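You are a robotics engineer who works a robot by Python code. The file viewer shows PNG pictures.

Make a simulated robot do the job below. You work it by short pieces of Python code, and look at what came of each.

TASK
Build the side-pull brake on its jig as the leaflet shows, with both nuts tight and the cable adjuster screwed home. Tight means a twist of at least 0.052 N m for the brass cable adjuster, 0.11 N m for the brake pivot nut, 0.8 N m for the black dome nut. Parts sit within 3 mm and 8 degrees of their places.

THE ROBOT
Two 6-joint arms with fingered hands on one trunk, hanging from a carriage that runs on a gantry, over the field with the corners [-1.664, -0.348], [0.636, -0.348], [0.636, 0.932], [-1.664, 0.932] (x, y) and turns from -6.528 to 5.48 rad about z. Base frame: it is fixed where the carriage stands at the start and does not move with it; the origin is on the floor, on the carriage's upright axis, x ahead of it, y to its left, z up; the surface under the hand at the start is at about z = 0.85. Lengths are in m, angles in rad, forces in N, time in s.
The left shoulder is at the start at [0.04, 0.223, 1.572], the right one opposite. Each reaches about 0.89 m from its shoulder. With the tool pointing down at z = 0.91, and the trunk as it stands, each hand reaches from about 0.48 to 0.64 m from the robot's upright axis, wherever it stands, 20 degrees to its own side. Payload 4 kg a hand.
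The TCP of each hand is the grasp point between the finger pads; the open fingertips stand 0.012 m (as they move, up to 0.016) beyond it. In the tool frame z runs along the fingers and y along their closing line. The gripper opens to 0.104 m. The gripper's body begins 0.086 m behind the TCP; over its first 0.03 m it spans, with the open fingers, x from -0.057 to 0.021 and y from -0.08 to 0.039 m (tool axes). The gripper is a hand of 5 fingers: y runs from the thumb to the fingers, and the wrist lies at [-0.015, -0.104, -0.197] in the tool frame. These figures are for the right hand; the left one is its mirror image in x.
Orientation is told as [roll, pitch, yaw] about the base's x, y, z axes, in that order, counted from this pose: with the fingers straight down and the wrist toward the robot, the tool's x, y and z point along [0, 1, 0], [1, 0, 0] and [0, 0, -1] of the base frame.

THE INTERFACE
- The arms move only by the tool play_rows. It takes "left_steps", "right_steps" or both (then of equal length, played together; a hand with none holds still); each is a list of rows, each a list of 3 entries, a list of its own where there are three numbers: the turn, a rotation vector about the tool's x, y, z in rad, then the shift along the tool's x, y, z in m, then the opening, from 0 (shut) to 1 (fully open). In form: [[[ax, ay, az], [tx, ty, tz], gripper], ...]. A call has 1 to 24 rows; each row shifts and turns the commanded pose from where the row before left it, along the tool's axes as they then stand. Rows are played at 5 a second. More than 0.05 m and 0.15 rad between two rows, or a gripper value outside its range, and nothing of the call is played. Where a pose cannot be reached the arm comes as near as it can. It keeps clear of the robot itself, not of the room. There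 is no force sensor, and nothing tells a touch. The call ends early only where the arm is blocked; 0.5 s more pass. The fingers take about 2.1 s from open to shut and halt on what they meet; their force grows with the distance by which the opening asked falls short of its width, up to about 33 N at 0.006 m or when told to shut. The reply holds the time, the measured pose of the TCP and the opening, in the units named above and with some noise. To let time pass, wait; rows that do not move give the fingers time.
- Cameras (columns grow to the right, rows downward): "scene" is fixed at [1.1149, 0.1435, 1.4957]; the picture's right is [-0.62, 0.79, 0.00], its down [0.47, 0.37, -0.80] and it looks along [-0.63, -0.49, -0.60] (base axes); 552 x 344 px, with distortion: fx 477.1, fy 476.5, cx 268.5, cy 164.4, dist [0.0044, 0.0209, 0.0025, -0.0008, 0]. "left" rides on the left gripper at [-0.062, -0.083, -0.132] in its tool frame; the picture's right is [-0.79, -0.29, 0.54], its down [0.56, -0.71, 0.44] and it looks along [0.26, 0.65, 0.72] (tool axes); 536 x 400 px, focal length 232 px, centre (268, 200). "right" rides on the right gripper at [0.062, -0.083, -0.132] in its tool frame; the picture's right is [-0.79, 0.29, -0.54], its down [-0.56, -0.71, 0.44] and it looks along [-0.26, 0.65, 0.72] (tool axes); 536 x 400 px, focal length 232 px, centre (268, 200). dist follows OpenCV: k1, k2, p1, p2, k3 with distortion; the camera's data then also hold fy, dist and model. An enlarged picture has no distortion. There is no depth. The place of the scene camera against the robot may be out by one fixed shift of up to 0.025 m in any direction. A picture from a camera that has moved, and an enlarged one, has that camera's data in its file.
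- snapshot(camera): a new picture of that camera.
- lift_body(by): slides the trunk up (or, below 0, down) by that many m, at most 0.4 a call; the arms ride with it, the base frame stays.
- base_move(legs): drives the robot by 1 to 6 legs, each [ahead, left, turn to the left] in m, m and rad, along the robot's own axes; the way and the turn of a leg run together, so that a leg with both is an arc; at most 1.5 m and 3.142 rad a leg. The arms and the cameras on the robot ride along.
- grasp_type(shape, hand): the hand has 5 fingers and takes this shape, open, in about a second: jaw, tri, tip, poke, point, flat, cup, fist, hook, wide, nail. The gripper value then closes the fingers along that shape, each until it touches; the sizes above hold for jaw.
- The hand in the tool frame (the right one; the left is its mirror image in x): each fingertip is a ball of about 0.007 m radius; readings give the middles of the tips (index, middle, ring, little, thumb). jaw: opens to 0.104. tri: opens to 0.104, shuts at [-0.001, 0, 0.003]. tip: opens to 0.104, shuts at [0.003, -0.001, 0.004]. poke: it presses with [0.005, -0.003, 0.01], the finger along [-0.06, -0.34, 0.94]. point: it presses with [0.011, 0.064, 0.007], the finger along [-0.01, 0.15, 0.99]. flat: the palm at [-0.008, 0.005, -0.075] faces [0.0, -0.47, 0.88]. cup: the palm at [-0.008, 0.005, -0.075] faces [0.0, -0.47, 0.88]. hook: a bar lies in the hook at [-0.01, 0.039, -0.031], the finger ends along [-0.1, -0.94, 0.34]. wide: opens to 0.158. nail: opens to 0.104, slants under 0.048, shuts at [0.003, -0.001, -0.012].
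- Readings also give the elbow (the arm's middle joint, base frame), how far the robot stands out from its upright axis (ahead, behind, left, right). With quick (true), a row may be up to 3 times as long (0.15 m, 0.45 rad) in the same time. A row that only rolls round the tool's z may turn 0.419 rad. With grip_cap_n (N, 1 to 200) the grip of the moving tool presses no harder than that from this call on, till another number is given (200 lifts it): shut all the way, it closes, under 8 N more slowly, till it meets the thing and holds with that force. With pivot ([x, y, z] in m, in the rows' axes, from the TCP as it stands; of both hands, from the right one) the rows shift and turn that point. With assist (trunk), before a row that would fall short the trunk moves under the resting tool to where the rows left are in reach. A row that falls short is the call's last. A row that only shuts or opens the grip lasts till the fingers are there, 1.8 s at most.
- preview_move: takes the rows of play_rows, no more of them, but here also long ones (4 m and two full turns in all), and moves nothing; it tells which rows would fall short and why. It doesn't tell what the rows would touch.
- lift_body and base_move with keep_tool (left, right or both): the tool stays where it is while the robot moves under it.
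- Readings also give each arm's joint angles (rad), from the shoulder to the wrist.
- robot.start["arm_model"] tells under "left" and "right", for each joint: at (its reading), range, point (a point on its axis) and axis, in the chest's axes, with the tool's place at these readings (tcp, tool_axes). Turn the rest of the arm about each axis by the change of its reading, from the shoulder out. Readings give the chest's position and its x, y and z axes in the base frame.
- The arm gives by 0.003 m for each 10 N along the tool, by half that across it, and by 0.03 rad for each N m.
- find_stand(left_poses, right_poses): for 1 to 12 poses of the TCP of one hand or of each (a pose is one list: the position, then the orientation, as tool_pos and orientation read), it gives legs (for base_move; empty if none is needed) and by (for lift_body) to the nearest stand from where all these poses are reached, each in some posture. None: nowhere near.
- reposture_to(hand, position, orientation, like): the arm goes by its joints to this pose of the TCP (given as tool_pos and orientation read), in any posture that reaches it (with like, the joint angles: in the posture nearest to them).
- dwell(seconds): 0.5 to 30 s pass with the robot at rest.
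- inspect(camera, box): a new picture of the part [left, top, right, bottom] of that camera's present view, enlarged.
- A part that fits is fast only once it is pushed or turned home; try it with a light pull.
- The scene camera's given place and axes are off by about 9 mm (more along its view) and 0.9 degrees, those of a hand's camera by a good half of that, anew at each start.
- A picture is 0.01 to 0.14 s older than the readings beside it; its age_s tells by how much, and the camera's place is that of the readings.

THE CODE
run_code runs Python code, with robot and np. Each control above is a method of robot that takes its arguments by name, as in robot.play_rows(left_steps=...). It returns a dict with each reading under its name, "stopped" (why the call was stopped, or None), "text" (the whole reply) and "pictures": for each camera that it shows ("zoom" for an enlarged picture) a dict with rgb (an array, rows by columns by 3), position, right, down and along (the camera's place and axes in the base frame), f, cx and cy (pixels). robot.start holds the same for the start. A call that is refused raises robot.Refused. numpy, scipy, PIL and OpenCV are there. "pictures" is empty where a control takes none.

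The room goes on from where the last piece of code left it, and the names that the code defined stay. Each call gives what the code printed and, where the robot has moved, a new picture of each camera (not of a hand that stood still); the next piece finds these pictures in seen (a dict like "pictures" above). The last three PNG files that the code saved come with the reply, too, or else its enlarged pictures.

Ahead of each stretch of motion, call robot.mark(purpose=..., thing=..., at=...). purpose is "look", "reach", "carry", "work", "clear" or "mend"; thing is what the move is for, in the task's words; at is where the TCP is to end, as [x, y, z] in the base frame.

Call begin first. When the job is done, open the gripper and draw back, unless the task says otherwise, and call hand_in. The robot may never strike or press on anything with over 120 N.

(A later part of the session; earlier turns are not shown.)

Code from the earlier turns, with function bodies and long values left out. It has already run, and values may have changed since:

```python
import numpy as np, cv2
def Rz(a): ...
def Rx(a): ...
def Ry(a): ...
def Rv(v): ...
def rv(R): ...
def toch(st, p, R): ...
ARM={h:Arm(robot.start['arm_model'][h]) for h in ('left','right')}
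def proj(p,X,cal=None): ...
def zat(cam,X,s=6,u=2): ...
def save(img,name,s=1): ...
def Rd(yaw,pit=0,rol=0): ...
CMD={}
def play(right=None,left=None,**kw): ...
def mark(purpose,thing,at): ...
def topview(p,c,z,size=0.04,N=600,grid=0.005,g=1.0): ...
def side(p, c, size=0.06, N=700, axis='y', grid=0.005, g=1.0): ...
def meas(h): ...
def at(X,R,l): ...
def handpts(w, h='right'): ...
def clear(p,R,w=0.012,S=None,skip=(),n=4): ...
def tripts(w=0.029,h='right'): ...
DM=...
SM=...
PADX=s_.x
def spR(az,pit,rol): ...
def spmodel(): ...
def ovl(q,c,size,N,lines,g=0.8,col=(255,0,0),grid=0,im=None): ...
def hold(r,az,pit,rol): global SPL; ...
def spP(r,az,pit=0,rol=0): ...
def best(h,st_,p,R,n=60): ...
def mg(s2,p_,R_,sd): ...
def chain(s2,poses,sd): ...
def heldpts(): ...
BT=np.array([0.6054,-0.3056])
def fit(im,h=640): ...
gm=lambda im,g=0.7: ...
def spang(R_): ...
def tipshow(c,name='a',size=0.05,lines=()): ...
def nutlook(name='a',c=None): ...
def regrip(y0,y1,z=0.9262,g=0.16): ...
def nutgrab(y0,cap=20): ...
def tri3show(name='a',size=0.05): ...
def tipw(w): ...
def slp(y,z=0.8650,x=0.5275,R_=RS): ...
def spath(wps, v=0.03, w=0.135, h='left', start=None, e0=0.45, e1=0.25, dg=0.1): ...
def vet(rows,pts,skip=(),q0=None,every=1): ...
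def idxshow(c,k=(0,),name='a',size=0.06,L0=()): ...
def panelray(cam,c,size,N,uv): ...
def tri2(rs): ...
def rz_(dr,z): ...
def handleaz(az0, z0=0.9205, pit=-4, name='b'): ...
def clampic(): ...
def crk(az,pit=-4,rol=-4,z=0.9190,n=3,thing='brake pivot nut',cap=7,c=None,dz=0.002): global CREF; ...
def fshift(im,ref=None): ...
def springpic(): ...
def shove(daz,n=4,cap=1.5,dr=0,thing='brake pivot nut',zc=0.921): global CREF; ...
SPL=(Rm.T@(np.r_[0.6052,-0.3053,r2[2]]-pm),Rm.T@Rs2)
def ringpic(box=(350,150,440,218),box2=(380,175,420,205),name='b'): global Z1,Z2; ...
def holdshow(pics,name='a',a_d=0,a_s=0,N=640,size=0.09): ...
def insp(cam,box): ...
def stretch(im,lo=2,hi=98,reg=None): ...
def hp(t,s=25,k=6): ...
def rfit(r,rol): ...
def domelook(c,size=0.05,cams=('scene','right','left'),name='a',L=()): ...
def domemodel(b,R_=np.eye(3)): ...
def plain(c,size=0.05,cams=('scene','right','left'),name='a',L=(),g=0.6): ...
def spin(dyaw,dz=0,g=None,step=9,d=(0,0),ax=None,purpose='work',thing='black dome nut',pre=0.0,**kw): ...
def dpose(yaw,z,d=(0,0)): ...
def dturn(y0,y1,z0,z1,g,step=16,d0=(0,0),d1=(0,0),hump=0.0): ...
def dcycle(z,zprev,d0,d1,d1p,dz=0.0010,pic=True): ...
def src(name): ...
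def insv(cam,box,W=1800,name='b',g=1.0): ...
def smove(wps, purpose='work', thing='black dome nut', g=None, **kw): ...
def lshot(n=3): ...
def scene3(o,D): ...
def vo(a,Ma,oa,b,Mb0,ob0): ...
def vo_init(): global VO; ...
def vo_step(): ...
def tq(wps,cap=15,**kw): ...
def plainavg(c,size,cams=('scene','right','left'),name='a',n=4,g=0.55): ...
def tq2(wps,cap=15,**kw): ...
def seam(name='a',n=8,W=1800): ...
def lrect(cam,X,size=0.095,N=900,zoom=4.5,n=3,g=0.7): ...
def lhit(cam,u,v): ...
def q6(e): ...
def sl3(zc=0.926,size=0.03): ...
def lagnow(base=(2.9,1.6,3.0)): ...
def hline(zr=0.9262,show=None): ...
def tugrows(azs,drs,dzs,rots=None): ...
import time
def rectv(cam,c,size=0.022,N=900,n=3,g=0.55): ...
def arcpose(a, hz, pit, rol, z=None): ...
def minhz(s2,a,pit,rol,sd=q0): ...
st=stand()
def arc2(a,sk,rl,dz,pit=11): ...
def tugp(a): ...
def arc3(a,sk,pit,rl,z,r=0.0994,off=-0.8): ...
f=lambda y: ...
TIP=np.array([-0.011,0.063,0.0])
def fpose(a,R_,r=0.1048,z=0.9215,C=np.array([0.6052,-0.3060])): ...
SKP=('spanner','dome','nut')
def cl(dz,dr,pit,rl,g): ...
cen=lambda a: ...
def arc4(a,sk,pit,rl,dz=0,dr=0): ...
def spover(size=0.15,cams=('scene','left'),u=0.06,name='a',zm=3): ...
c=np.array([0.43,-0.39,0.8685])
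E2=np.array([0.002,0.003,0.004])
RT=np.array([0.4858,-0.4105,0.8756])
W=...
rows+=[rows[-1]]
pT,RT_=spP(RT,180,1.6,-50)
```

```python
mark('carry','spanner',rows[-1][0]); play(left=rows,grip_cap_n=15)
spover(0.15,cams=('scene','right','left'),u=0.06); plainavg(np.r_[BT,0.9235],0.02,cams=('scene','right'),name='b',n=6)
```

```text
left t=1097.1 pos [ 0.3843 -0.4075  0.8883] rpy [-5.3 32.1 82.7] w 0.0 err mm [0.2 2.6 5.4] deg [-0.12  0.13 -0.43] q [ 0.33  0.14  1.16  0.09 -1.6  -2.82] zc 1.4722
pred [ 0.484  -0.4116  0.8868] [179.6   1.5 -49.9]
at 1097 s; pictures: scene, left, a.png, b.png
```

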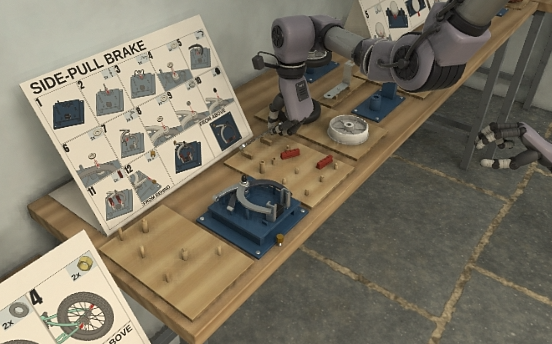

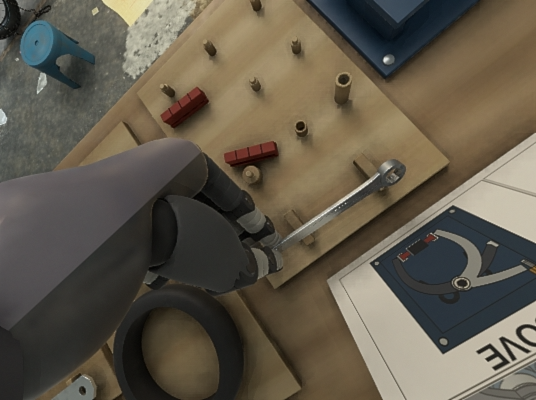

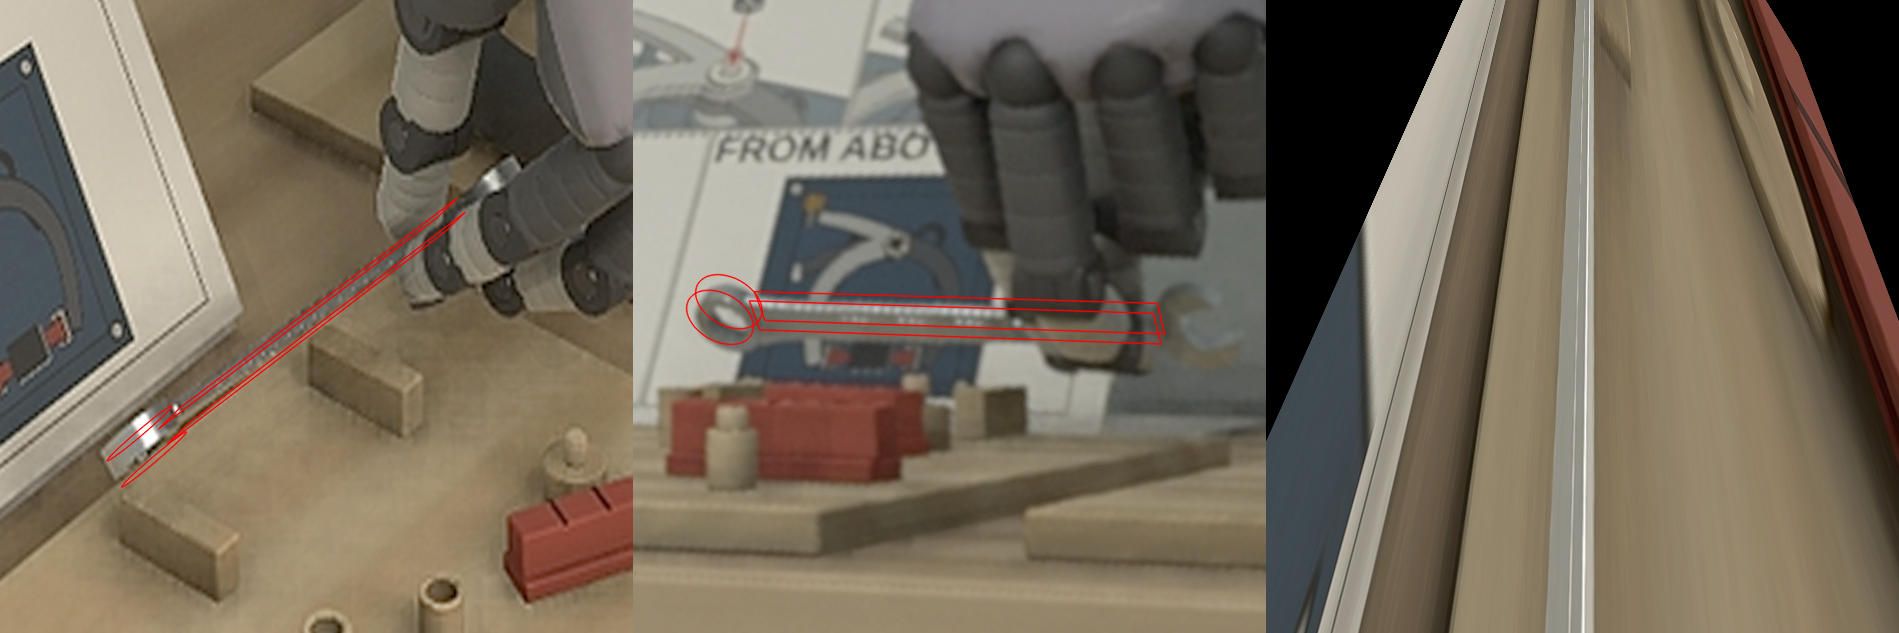

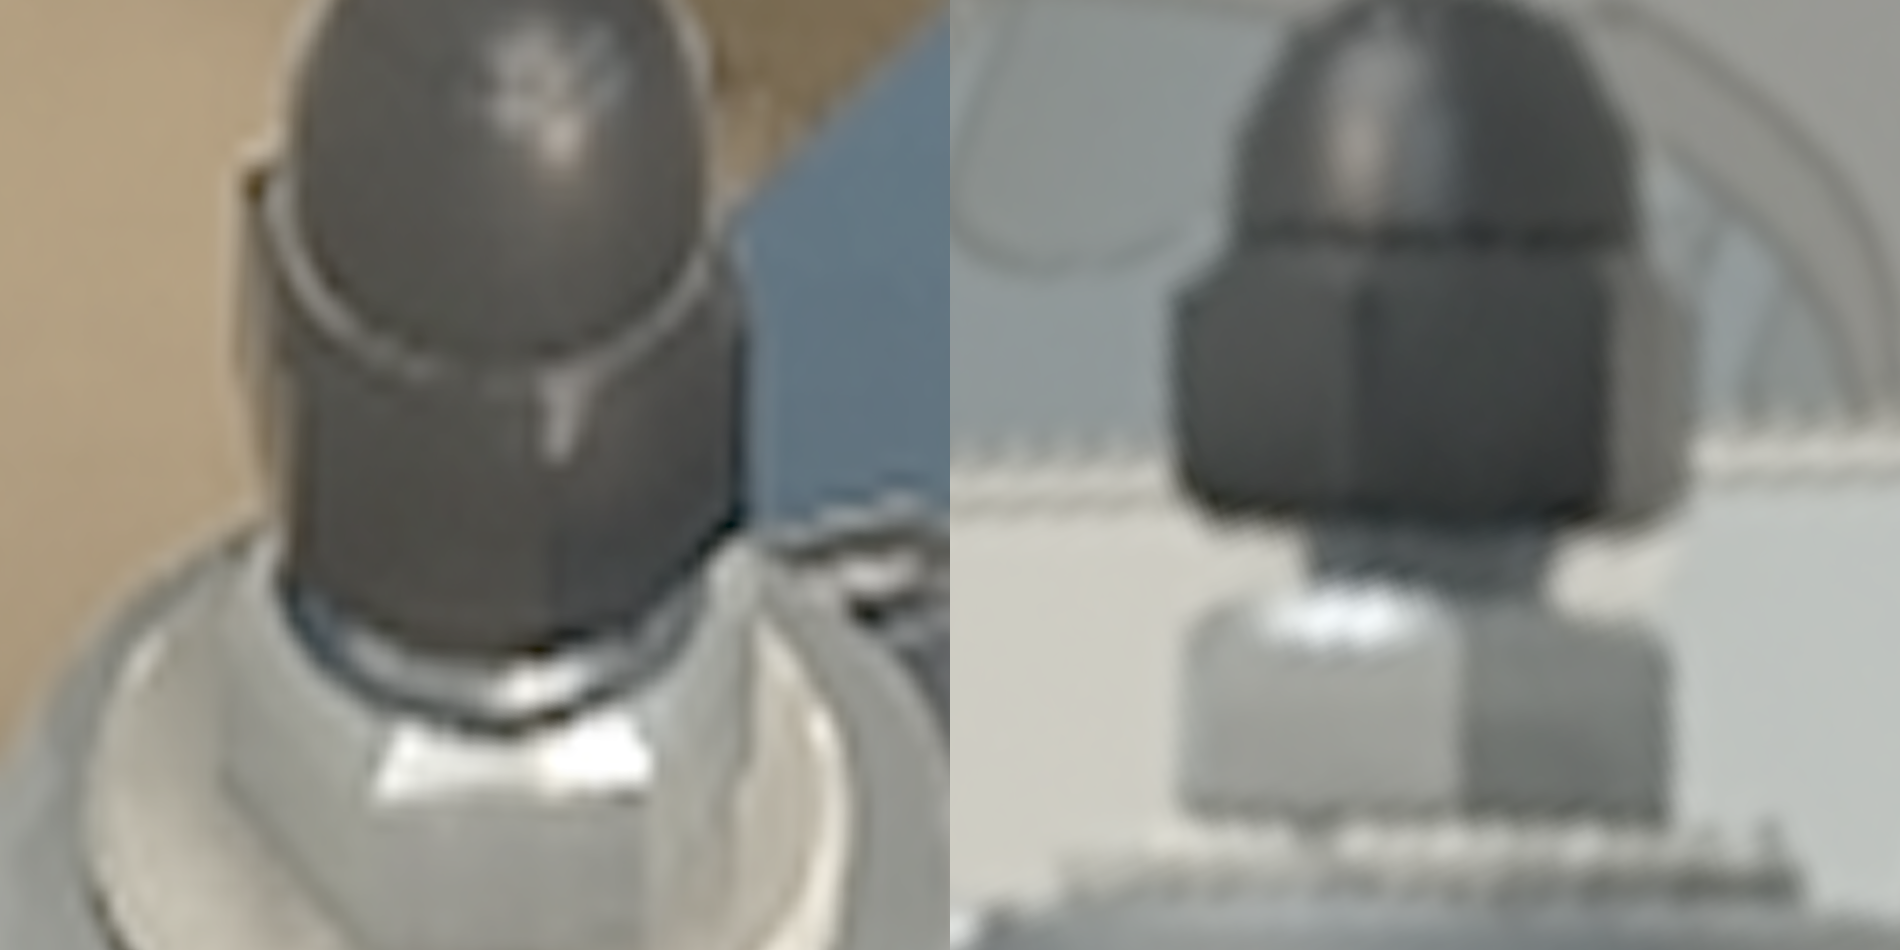

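```python
p,R=CMD['left']; p1=p+[0.002,0,-0.0112]; ny=-R[:,1]
rows=[(p+[0.001,0,-0.005],R,0.0),(p+[0.002,0,-0.009],R,0.0),(p1,R,0.0),(p1,R,0.0)]
rows2=[(p1+ny*0.003,R,0.08),(p1+ny*0.0065,R,0.16),(p1+ny*0.0075+[0,0.003,0],R,0.18),(p1+ny*0.0075+[0,0.008,0.0005],R,0.18),(p1+ny*0.0075+[0,0.014,0.002],R,0.18),(p1+ny*0.0075+[0,0.019,0.009],R,0.18),(p1+ny*0.0075+[0,0.024,0.028],R,0.18),(p1+ny*0.0075+[0,0.028,0.05],R,0.18)]
vet([(a+[0.0002,0.0026,0.005],b,c) for a,b,c in rows+rows2],lambda g:tripts(0.104*g+0.003,'left'),skip=SKP)
mark('carry','spanner',p1); play(left=rows,grip_cap_n=12); mark('clear','spanner',rows2[-1][0]); play(left=rows2)
c=np.array([0.43,-0.39,0.8685]); save(np.hstack([topview(zat('scene',c,4,2),c*[1,1,0],0.871,0.2,950,grid=0.01,g=0.7),side(zat('right',c,4,2),c,0.18,950,'v',grid=0.01,g=0.7)]),'b')
```

```text
12 rows, step [0.022 0.   ] min margin 0.19 q end [ 0.24  0.14  1.41  0.09 -1.77 -2.78]
  clear [(10.1, 'boards'), (6.1, 'boards'), (3.9, 'boards'), (3.9, 'boards'), (3.3, 'boards'), (3.0, 'boards'), (3.0, 'boards'), (3.5, 'boards'), (5.0, 'boards'), (8.7, 'discpeg'), (22.4, 'discpeg'), (40.8, 'discpeg')]
left t=1098.0 pos [ 0.3873 -0.4079  0.8764] rpy [-5.5 32.1 82.6] w 0.0 err mm [1.2 2.3 4.7] deg [-0.15 -0.03 -0.39] q [ 0.33  0.14  1.11  0.09 -1.56 -2.82] zc 1.4723
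left t=1100.1 pos [ 0.3866 -0.3848  0.9291] rpy [-5.5 32.1 82.6] w 0.0191 err mm [1.3 3.7 3.5] deg [-0.15 -0.05 -0.37] q [ 0.24  0.15  1.42  0.1  -1.77 -2.79] zc 1.4722
at 1100 s; pictures: scene, left, b.png
```

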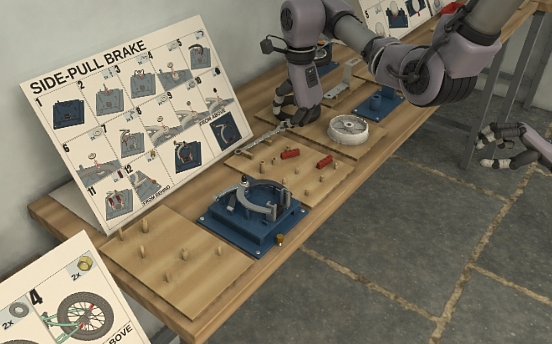

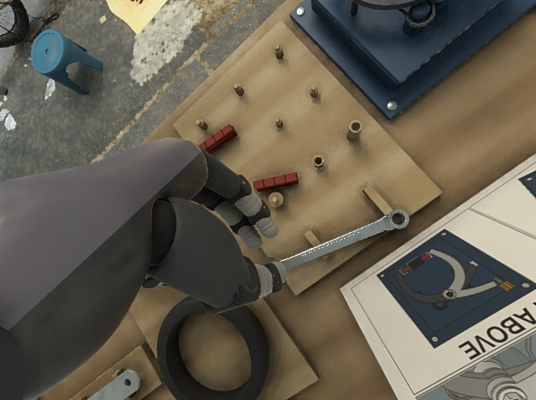

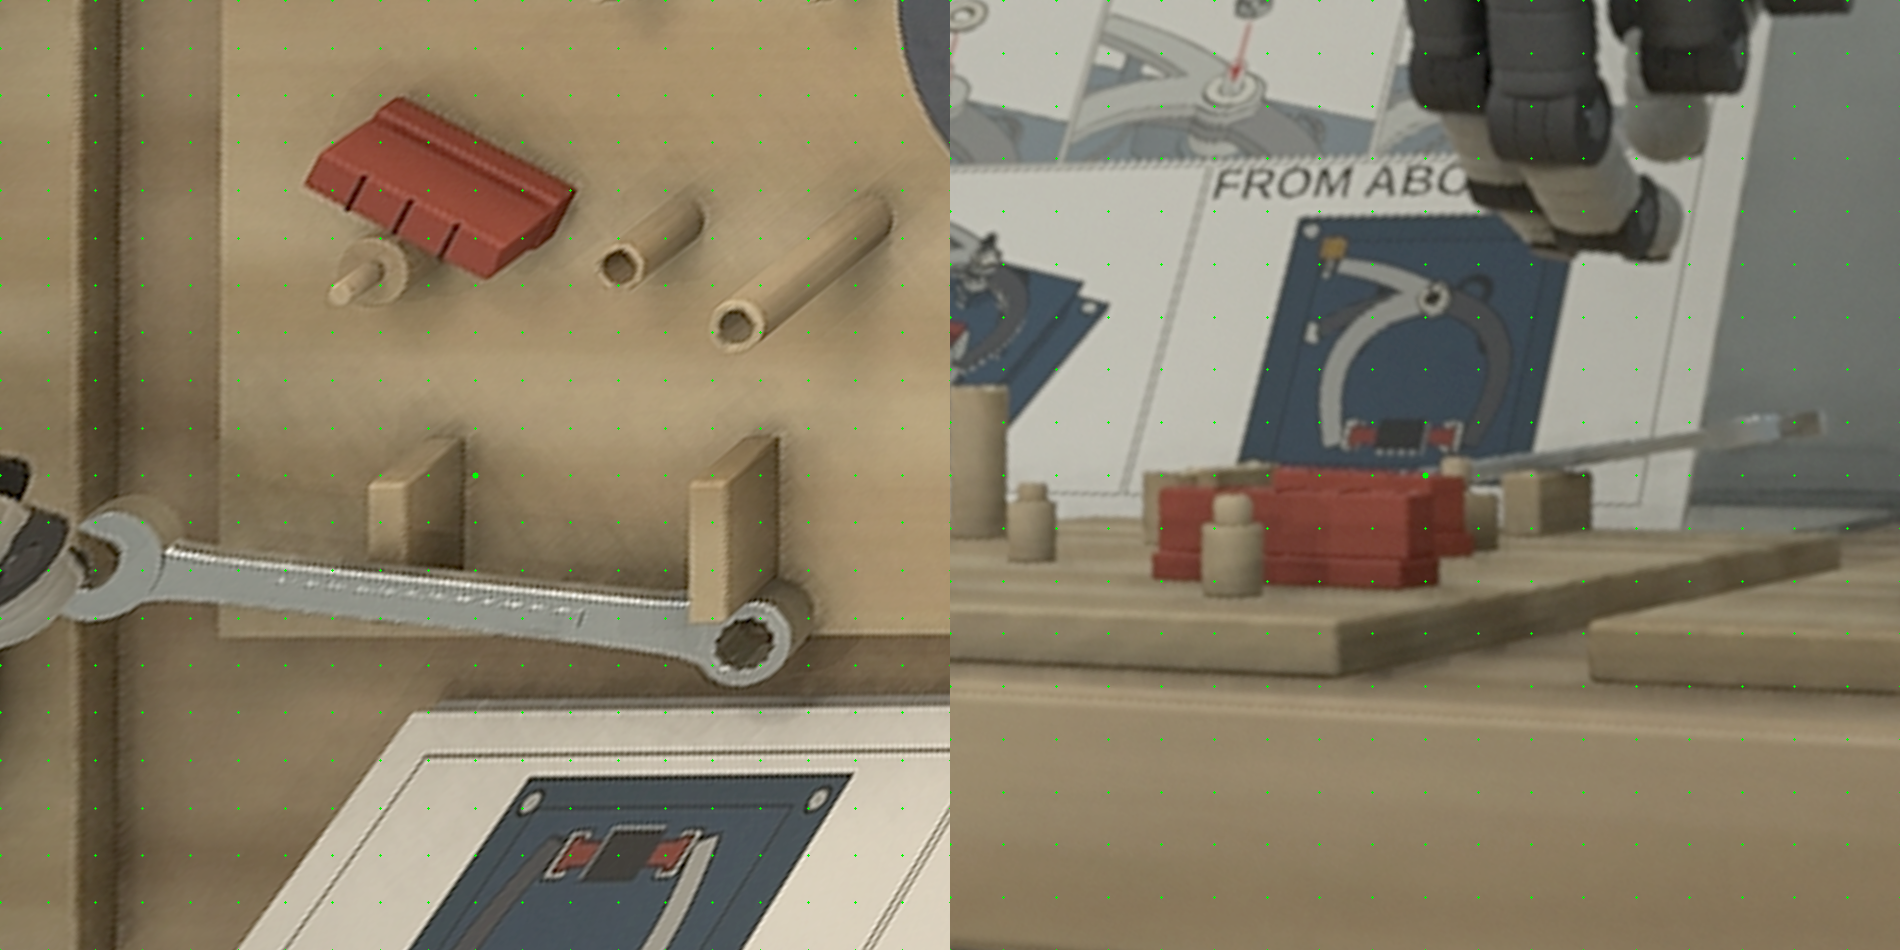

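```python
G=(np.array([0.4775,-0.4325,0.8625]),168.0,-8.5,0.0)
def spfit(G,size=0.15,cams=('scene','right','left'),name='a'):
    Rs=spR(*G[1:]); L=[G[0]+l@Rs.T for l in spmodel()]+[np.array([G[0]+Rs@[0.1225+0.011*np.cos(t),0.011*np.sin(t),0.003] for t in np.linspace(0,6.3,30)])]; c=G[0]+Rs[:,0]*0.062; ims=[]
    for cam in cams:
        q_=zat(cam,c,3 if cam!='left' else 2.2,2); im=gm(q_['rgb'],0.7).copy()
        for l in L: cv2.polylines(im,[np.round(proj(q_,l)*8).astype(np.int32)],False,(255,0,0),1,cv2.LINE_AA,3)
        u,v=proj(q_,c).astype(int); h=300 if cam!='right' else 200; w=470
        ims.append(cv2.resize(cv2.getRectSubPix(im,(2*w,2*h),(float(u),float(v))),(940,int(940*h/w))))
    save(np.hstack([np.vstack([ims[0],ims[1]]),np.vstack([ims[2],np.zeros_like(ims[1])])]),name)
spfit(G)
```

```text
at 1100 s; pictures: a.png
```

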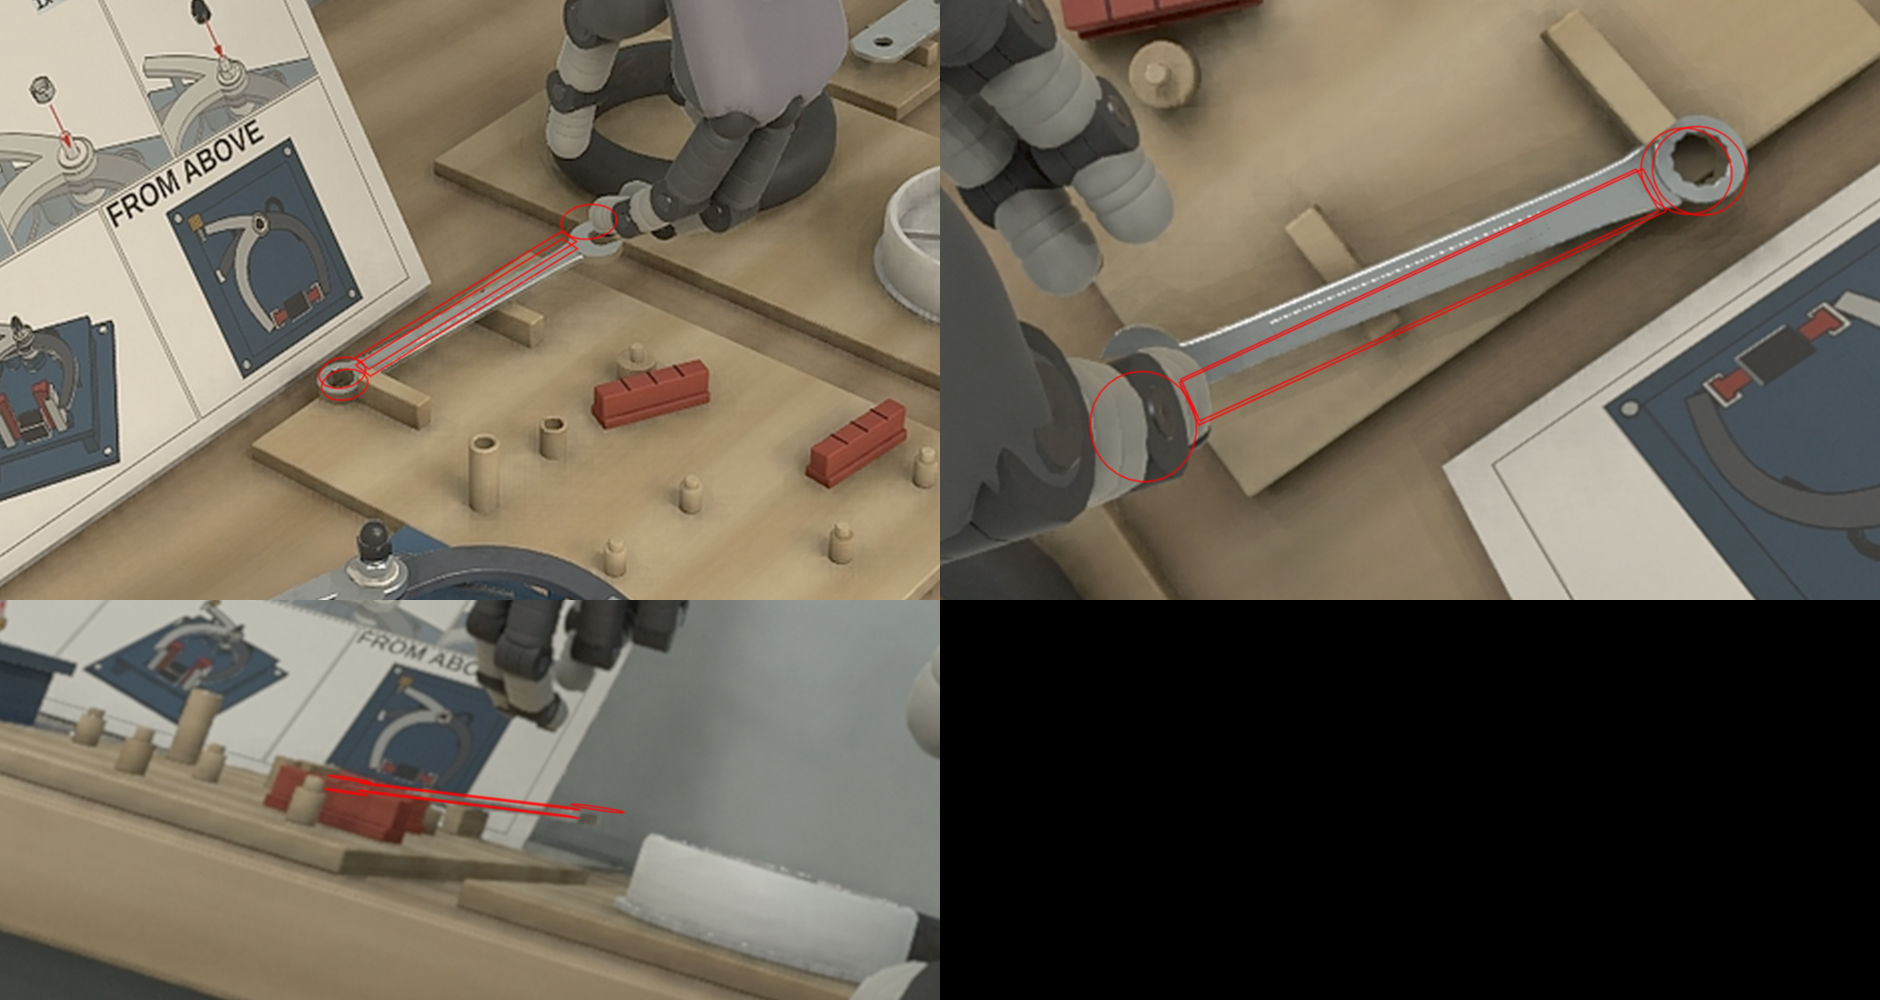

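```python
src('holdshow'); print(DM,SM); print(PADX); src('handpts'); src('lrect'); src('insv'); src('topview')
```

```text
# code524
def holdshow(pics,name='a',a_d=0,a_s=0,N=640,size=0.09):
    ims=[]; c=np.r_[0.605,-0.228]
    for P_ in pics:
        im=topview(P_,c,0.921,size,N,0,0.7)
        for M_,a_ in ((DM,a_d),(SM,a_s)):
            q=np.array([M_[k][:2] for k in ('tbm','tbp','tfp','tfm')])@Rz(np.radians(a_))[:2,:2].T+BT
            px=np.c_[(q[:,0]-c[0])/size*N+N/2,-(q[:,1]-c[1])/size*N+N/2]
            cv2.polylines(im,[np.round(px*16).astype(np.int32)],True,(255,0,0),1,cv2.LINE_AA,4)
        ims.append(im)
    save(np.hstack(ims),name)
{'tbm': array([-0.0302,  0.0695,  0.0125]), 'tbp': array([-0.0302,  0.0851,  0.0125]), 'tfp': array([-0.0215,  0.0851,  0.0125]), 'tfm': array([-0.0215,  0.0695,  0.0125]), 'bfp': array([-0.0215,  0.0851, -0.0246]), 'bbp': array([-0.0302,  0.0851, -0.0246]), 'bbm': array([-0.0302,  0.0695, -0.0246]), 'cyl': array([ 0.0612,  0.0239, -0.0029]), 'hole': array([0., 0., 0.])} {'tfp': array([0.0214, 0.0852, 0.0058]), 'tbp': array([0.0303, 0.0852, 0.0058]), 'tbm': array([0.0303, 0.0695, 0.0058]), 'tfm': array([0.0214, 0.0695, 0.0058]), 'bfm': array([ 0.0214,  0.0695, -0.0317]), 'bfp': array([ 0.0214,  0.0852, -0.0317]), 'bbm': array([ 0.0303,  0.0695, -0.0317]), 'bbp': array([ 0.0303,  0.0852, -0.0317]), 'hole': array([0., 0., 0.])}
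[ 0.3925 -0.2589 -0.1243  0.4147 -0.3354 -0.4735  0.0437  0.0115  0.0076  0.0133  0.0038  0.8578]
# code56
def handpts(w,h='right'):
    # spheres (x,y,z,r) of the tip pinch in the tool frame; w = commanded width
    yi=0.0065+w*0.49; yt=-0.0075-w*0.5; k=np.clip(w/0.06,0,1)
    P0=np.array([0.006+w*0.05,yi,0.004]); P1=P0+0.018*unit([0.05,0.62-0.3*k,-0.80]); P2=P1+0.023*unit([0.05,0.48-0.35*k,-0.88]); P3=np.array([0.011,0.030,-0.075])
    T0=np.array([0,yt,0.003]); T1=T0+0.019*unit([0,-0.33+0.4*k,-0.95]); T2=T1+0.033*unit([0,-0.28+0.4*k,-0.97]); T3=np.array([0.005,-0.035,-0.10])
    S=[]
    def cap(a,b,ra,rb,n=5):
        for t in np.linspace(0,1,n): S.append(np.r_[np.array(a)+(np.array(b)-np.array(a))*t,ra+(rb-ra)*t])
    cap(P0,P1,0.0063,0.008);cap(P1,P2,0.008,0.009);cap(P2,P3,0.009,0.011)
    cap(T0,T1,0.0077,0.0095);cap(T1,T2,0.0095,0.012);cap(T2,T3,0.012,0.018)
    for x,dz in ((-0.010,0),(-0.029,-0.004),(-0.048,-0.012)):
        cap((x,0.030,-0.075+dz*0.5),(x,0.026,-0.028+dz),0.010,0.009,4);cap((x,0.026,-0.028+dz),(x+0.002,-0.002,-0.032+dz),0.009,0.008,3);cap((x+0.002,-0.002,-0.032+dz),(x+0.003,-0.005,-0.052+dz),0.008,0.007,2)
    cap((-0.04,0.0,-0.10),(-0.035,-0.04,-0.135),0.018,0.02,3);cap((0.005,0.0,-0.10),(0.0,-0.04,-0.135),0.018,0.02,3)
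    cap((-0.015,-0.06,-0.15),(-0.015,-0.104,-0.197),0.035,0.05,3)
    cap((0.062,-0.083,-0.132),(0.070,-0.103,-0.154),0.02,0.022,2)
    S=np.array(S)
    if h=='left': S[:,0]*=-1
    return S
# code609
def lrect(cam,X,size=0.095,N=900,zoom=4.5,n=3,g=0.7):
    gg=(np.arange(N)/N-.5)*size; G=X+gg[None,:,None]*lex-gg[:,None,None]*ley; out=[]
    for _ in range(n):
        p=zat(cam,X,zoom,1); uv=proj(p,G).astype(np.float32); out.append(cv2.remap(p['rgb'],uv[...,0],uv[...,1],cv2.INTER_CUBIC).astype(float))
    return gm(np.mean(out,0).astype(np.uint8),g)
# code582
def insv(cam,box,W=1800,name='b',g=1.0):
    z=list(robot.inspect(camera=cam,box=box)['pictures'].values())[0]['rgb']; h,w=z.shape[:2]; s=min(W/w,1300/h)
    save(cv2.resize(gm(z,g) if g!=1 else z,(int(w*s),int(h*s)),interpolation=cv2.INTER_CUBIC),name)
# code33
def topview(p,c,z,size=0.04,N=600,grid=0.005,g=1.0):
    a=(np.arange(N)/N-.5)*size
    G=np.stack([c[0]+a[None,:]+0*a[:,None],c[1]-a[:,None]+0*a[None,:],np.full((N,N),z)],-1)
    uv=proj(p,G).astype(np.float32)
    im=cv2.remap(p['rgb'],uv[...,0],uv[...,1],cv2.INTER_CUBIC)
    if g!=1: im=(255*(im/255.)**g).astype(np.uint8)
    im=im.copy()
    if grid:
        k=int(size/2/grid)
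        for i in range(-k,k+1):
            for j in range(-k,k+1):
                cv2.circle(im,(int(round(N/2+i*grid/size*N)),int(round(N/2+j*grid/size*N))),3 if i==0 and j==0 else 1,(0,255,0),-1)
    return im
at 1100 s; pictures: none, as the robot has not moved
```

```python
def avgpic(cam,X,s=6,n=4):
    ps=[zat(cam,X,s,2) for _ in range(n)]; q=dict(ps[0]); q['rgb']=np.mean([p_['rgb'].astype(float) for p_ in ps],0).astype(np.uint8); return q
HC=np.array([0.605,-0.228,0.915]); Ps=avgpic('scene',HC)
holdshow([Ps],'a',N=1200,size=0.08)
Pr=avgpic('right',HC-[0,0,0.012],4); save(side(Pr,HC-[0,0,0.012],0.08,1200,'v',grid=0.005,g=0.6),'b')
Z=list(robot.inspect(camera='scene',box=[95,160,185,235])['pictures'].values())[0]['rgb']; save(fit(Z,1100),'c')
```

```text
at 1100 s; pictures: a.png, b.png, c.png
```

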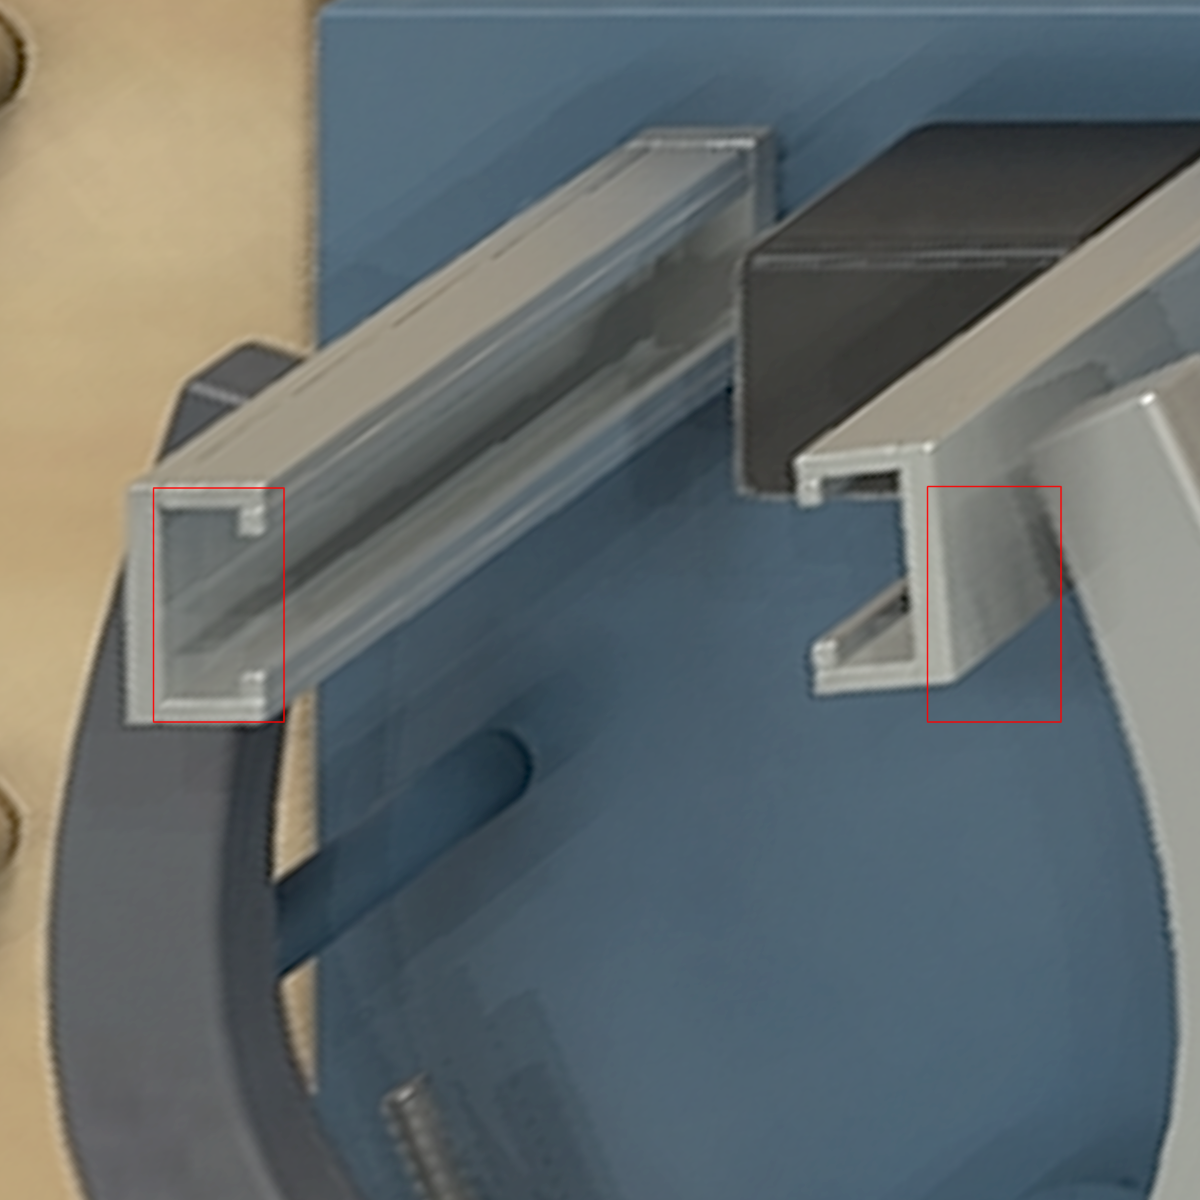

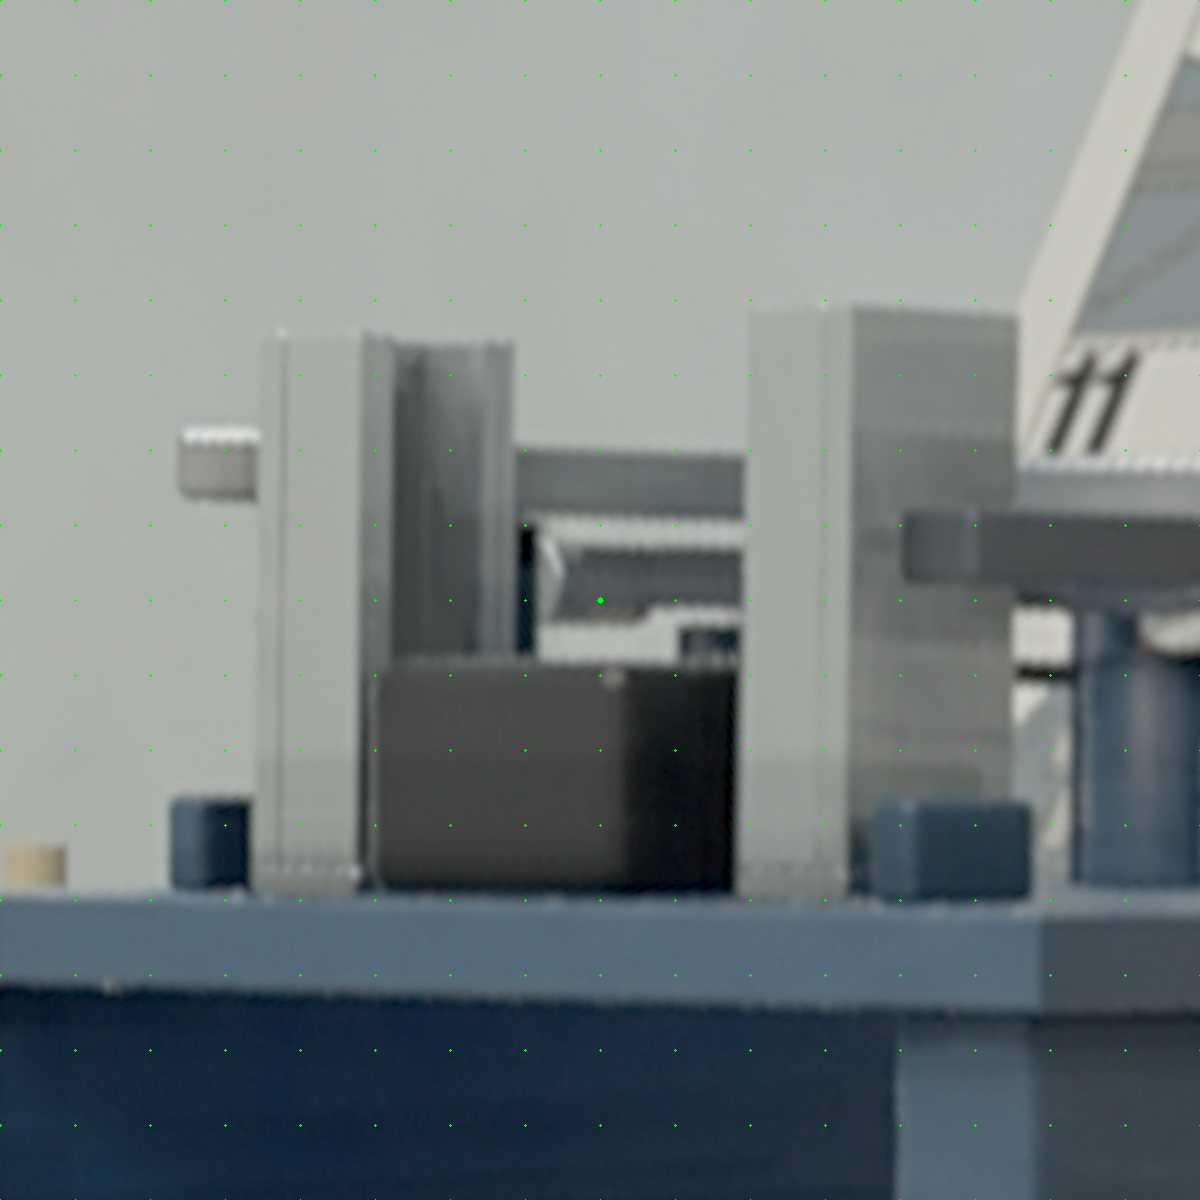

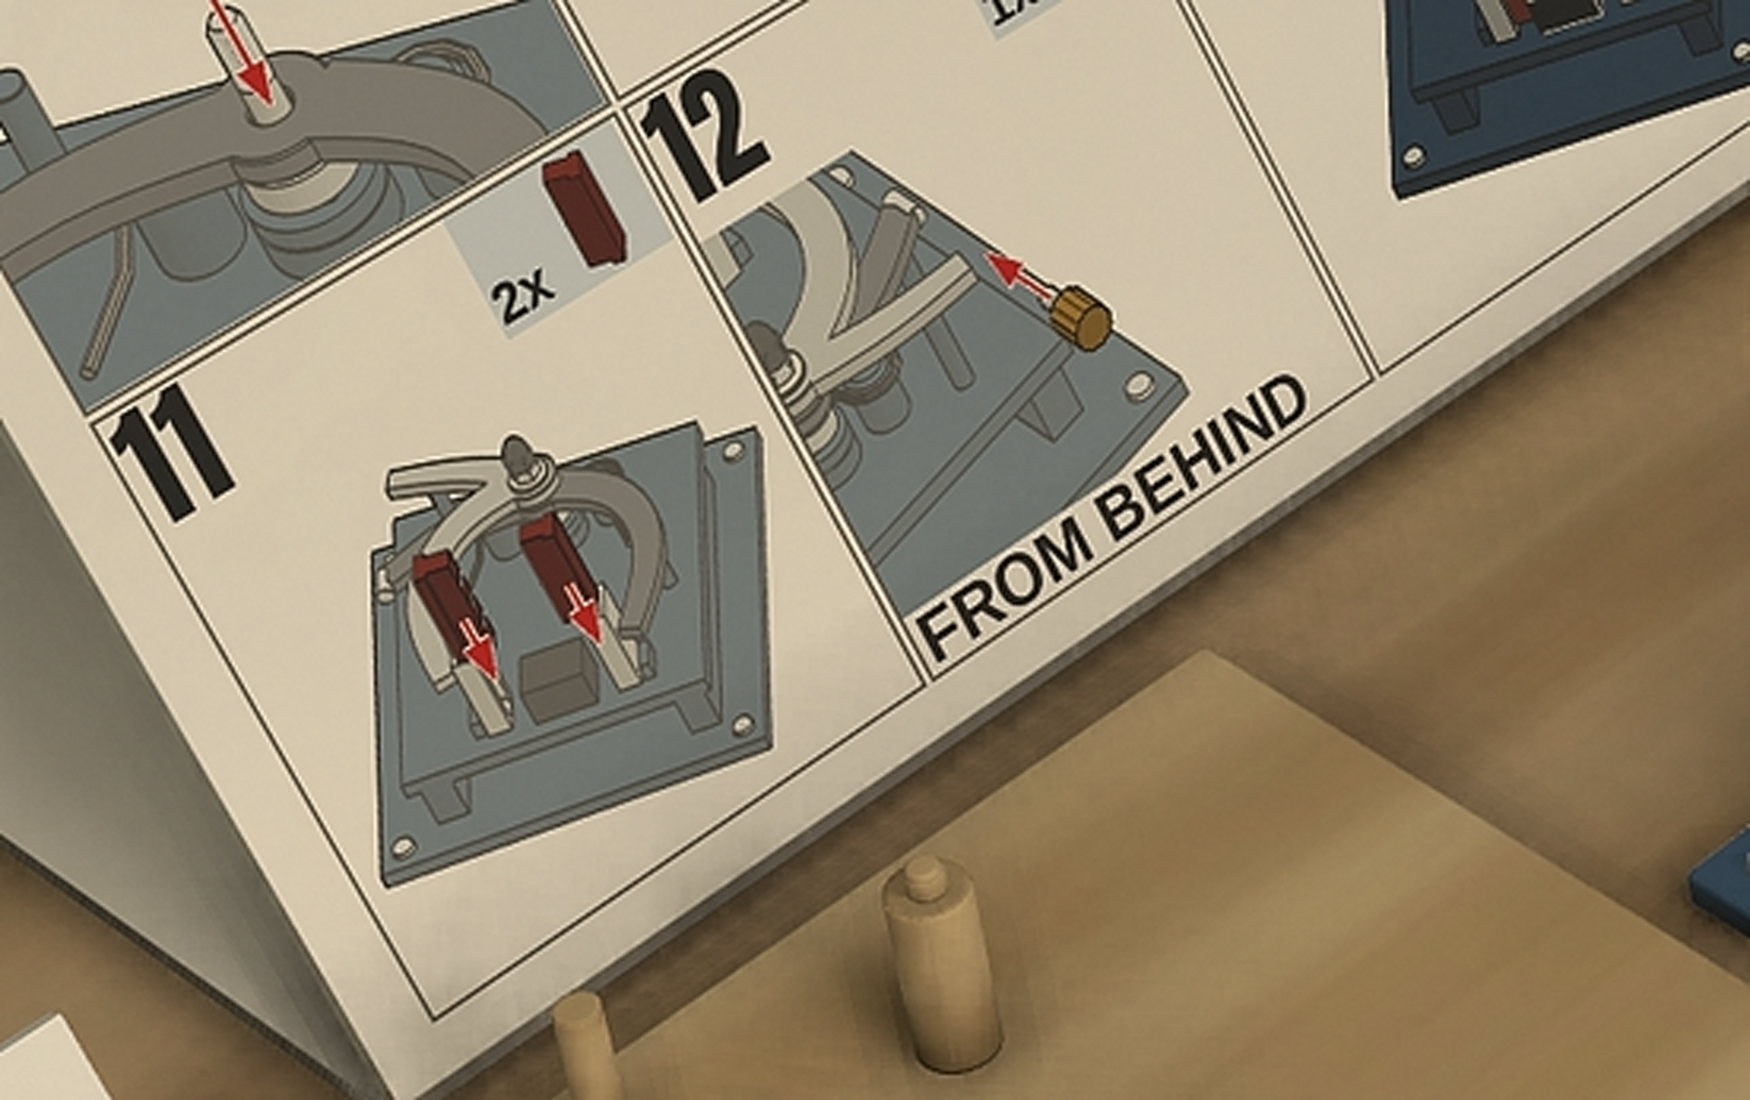

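```python
PTIP=np.array([-0.003,-0.0005,0.0035])   # pinch point of the left tip grasp
def padF(x,y,yaw): return np.array([x,y,0.8578]),Rz(yaw)     # x along, z up from the base
def Rl(yaw,lean): return Rz(np.radians(yaw+90))@Ry(np.radians(lean))@Rd(-90)   # lean>0: hand's top toward the little finger
P1=padF(*PADX[:3]); P2=padF(*PADX[3:6])
def tryset(s2,name,poses,skip,w=0.0076):
    sol=best('left',s2,*poses[0])[:3]; out=[]
    for m_,q_ in sol:
        m,qe=chain(s2,poses,q_); out.append((round(min(m),2),q_.round(2).tolist(),qe.round(2).tolist()))
    print(name,sorted(out,reverse=True)[:2],'\n     ',clear(*poses[0],S=handpts(0.02,'left'),skip=skip,n=2),clear(*poses[-1],S=handpts(0.018,'left'),skip=skip,n=2))
def padposes(P,sgn,lam,hx,s=0.013):
    c,F=P; yaw=np.degrees(np.arctan2(F[1,0],F[0,0])); X=c+F@[sgn*s,0,0.0102]; Ra=Rl(yaw-90,sgn*lam); Rb=Rl(-90,sgn*(lam-90))
    Xb=np.array([hx,-0.2282,0.921+0.02185+s-0.014]); ps=[]
    for t in np.linspace(0,1,12):
        R_=Rv(rv(Rb@Ra.T)*t)@Ra; ps.append((at(X+(Xb-X)*t+[0,0,0.08*np.sin(np.pi*t)],R_,PTIP),R_))
    return ps
for nm,P in (('pad1',P1),('pad2',P2)):
    for lam in (20,30): tryset(st,f'{nm} silver {lam}',padposes(P,1,lam,0.6233),SKP+(nm,))
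    for lam in (40,50,60): tryset(st,f'{nm} dark {lam}',padposes(P,-1,lam,0.5865),SKP+(nm,))
```

```text
pad1 silver 20 [(np.float64(0.39), [-0.45, 0.34, 1.74, 0.36, -0.56, 0.48], [-0.45, 0.21, 1.48, -1.22, -1.23, 0.7]), (-1, [-0.44, 0.61, 1.49, -2.23, 0.36, -2.96], [-0.61, 0.62, 2.32, -2.86, 1.76, -2.91])] 
      [(2.4, 'boards', 15), (9.7, 'table', 15)] [(12.8, 'holderL', 0), (22.7, 'silver', 0)]
pad1 silver 30 [(np.float64(0.37), [-0.47, 0.43, 1.71, 0.73, -0.45, 0.34], [-0.51, 0.26, 1.61, -1.04, -1.18, 0.69]), (-1, [-0.44, 0.53, 1.34, -1.49, 0.33, 2.6], [-0.8, 0.85, 2.27, -2.86, 1.33, 3.0])] 
      [(1.9, 'boards', 15), (2.9, 'peg5', 42)] [(13.1, 'holderL', 0), (23.3, 'silver', 0)]
pad1 dark 40 [(-1, [-0.24, -0.01, 1.74, 2.26, 1.11, -2.81], [-0.81, 0.81, 1.29, -0.05, 0.65, 1.74])] 
      [(-0.1, 'peg3', 15), (1.4, 'boards', 0)] [(6.3, 'silver', 51), (12.4, 'pinC', 51)]
pad1 dark 50 [(-1, [-0.2, -0.11, 1.64, 2.0, 1.12, -2.8], [-0.94, 0.91, 1.54, 0.24, 0.37, 1.43])] 
      [(0.1, 'peg3', 15), (1.0, 'boards', 0)] [(14.1, 'holderR', 15), (18.0, 'silver', 51)]
pad1 dark 60 [] 
      [(0.4, 'peg3', 15), (0.7, 'boards', 0)] [(14.5, 'holderR', 15), (28.1, 'darkarm', 15)]
pad2 silver 20 [(np.float64(0.39), [-0.17, 0.55, 1.48, 1.05, -0.73, -0.22], [-0.45, 0.21, 1.48, -1.22, -1.23, 0.7]), (-1, [-0.13, 0.6, 1.06, -1.57, 0.66, 2.31], [-0.78, 0.73, 2.36, -2.86, 1.47, 3.0])] 
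      [(-3.5, 'discpeg', 0), (2.4, 'boards', 15)] [(12.8, 'holderL', 0), (22.7, 'silver', 0)]
pad2 silver 30 [(np.float64(0.43), [-0.11, 0.6, 1.34, 1.4, -0.78, -0.4], [-0.51, 0.26, 1.61, -1.04, -1.18, 0.69]), (-1, [-0.06, 0.58, 0.88, -1.36, 0.8, 2.15], [-0.8, 0.85, 2.27, -2.86, 1.33, 3.0])] 
      [(-3.3, 'discpeg', 0), (1.9, 'boards', 15)] [(13.1, 'holderL', 0), (23.3, 'silver', 0)]
pad2 dark 40 [(-1, [-0.19, 0.01, 1.37, -0.98, -0.65, 0.39], [-0.95, 1.3, 1.37, -2.68, -0.65, 3.0])] 
      [(-0.2, 'discpeg', 0), (1.4, 'boards', 0)] [(6.3, 'silver', 51), (12.4, 'pinC', 51)]
pad2 dark 50 [(-1, [-0.17, -0.01, 1.25, -1.32, -0.68, 0.6], [-1.03, 1.36, 1.44, -2.48, -0.5, 3.0])] 
      [(-0.7, 'discpeg', 0), (1.0, 'boards', 0)] [(14.1, 'holderR', 15), (18.0, 'silver', 51)]
pad2 dark 60 [(-1, [-0.14, -0.02, 1.12, -1.61, -0.76, 0.77], [-1.09, 1.39, 1.5, -2.2, -0.38, 3.0]), (-1, [-0.17, 0.03, 1.55, 1.98, 0.82, -2.93], [-1.13, 1.28, 1.85, 1.8, 0.32, 0.09])] 
      [(-1.4, 'discpeg', 0), (0.7, 'boards', 0)] [(14.5, 'holderR', 15), (28.1, 'darkarm', 15)]
at 1100 s; pictures: none, as the robot has not moved
```

```python
t0=time.time()
AD=np.array([0.6387,-0.1936,0.867]); EY=np.array([0.6664,-0.347,0.9125])
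def adjposes(fam,psi0,psi1,th=15):
    Rf=lambda psi:Ry(np.radians(psi))@Rx(np.radians(th))@Rd(fam)
    Ra=Rx(np.radians(-90))@Rf(psi0); Rb=Rf(psi0); ps=[]
    for t in np.linspace(0,1,8):
        R_=Rv(rv(Rb@Ra.T)*t)@Ra; ps.append((at(AD+(EY-AD)*t+[0,0,0.08*np.sin(np.pi*t)],R_,PTIP),R_))
    return ps+[(at(EY,Rf(x),PTIP),Rf(x)) for x in np.linspace(psi0,psi1,5)[1:]]
def rackposes(yaw): 
    R_=Rd(yaw,8.6); return [(np.array([0.681,-0.340,z])-R_@TIP,R_) for z in (0.91,0.87)]
TASKS={'d1':padposes(P1,-1,50,0.5865)[::2]+padposes(P1,-1,50,0.5865)[-1:],'d2':padposes(P2,-1,50,0.5865)[::2]+padposes(P2,-1,50,0.5865)[-1:],'s1':padposes(P1,1,22,0.6233)[::2],'s2':padposes(P2,1,22,0.6233)[::2],
       'a0':adjposes(0,-45,5),'a180':adjposes(180,-20,55),'r0':rackposes(-20),'r180':rackposes(-170)}
SEEDS=[np.array([0,0.2,1.5,a,b,c]) for a in (-1.5,0,1.5) for b in (-0.9,0.9) for c in (-1.8,0,1.8)]
def score(s2,poses):
    pc,Rc=toch(s2,*poses[0]); sols=[]; bst=-1
    for sd in SEEDS:
        q,e=ARM['left'].ik(pc,Rc,sd,it=25)
        if e<1e-4 and not any(np.abs(q-x).max()<0.05 for x in sols): sols.append(q)
    for q in sols:
        mm=9
        for p_,R_ in poses:
            q1=q; a,q=mg(s2,p_,R_,q); mm=min(mm,a,abs(q[4])+0.0)
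            if np.abs(q-q1).max()>1.2: mm=-1
            if mm<0: break
        bst=max(bst,mm)
    return round(float(bst),2)
for s2 in [st,(0.245,0.198,np.radians(-101.5),1.474),(0.33,0.198,np.radians(-101.5),1.474),(0.42,0.198,np.radians(-101.5),1.474),(0.33,0.198,np.radians(-116),1.474),(0.42,0.198,np.radians(-116),1.474),(0.50,0.198,np.radians(-116),1.474),(0.42,0.14,np.radians(-116),1.474),(0.5,0.14,np.radians(-101),1.474)]:
    print(np.round(s2,2),{k:score(s2,v) for k,v in TASKS.items()},round(time.time()-t0))
```

```text
[ 0.25  0.2  -2.03  1.47] {'d1': -1.0, 'd2': -1.0, 's1': 0.4, 's2': 0.41, 'a0': -1.0, 'a180': -1.0, 'r0': 0.6, 'r180': -1.0} 1
[ 0.24  0.2  -1.77  1.47] {'d1': -1.0, 'd2': 0.01, 's1': 0.15, 's2': 0.2, 'a0': -1.0, 'a180': -1.0, 'r0': 0.45, 'r180': -1.0} 1
[ 0.33  0.2  -1.77  1.47] {'d1': -1.0, 'd2': -1.0, 's1': -1.0, 's2': -1.0, 'a0': -1.0, 'a180': -1.0, 'r0': 0.27, 'r180': 0.36} 2
[ 0.42  0.2  -1.77  1.47] {'d1': -1.0, 'd2': -1.0, 's1': -1.0, 's2': -1.0, 'a0': -1.0, 'a180': -1.0, 'r0': 0.07, 'r180': 0.55} 2
[ 0.33  0.2  -2.02  1.47] {'d1': -1.0, 'd2': 0.02, 's1': 0.12, 's2': 0.18, 'a0': -1.0, 'a180': -1.0, 'r0': 0.45, 'r180': 0.69} 3
[ 0.42  0.2  -2.02  1.47] {'d1': -1.0, 'd2': -1.0, 's1': -1.0, 's2': -1.0, 'a0': -1.0, 'a180': -1.0, 'r0': 0.31, 'r180': 0.89} 3
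[ 0.5   0.2  -2.02  1.47] {'d1': -1.0, 'd2': -1.0, 's1': -1.0, 's2': -1.0, 'a0': -1.0, 'a180': -1.0, 'r0': 0.13, 'r180': 0.8} 4
[ 0.42  0.14 -2.02  1.47] {'d1': -1.0, 'd2': -1.0, 's1': -1.0, 's2': -1.0, 'a0': -1.0, 'a180': -1.0, 'r0': 0.26, 'r180': 0.77} 4
[ 0.5   0.14 -1.76  1.47] {'d1': -1.0, 'd2': -1.0, 's1': -1.0, 's2': -1.0, 'a0': -1.0, 'a180': -1.0, 'r0': 0.08, 'r180': 0.65} 5
at 1100 s; pictures: none, as the robot has not moved
```

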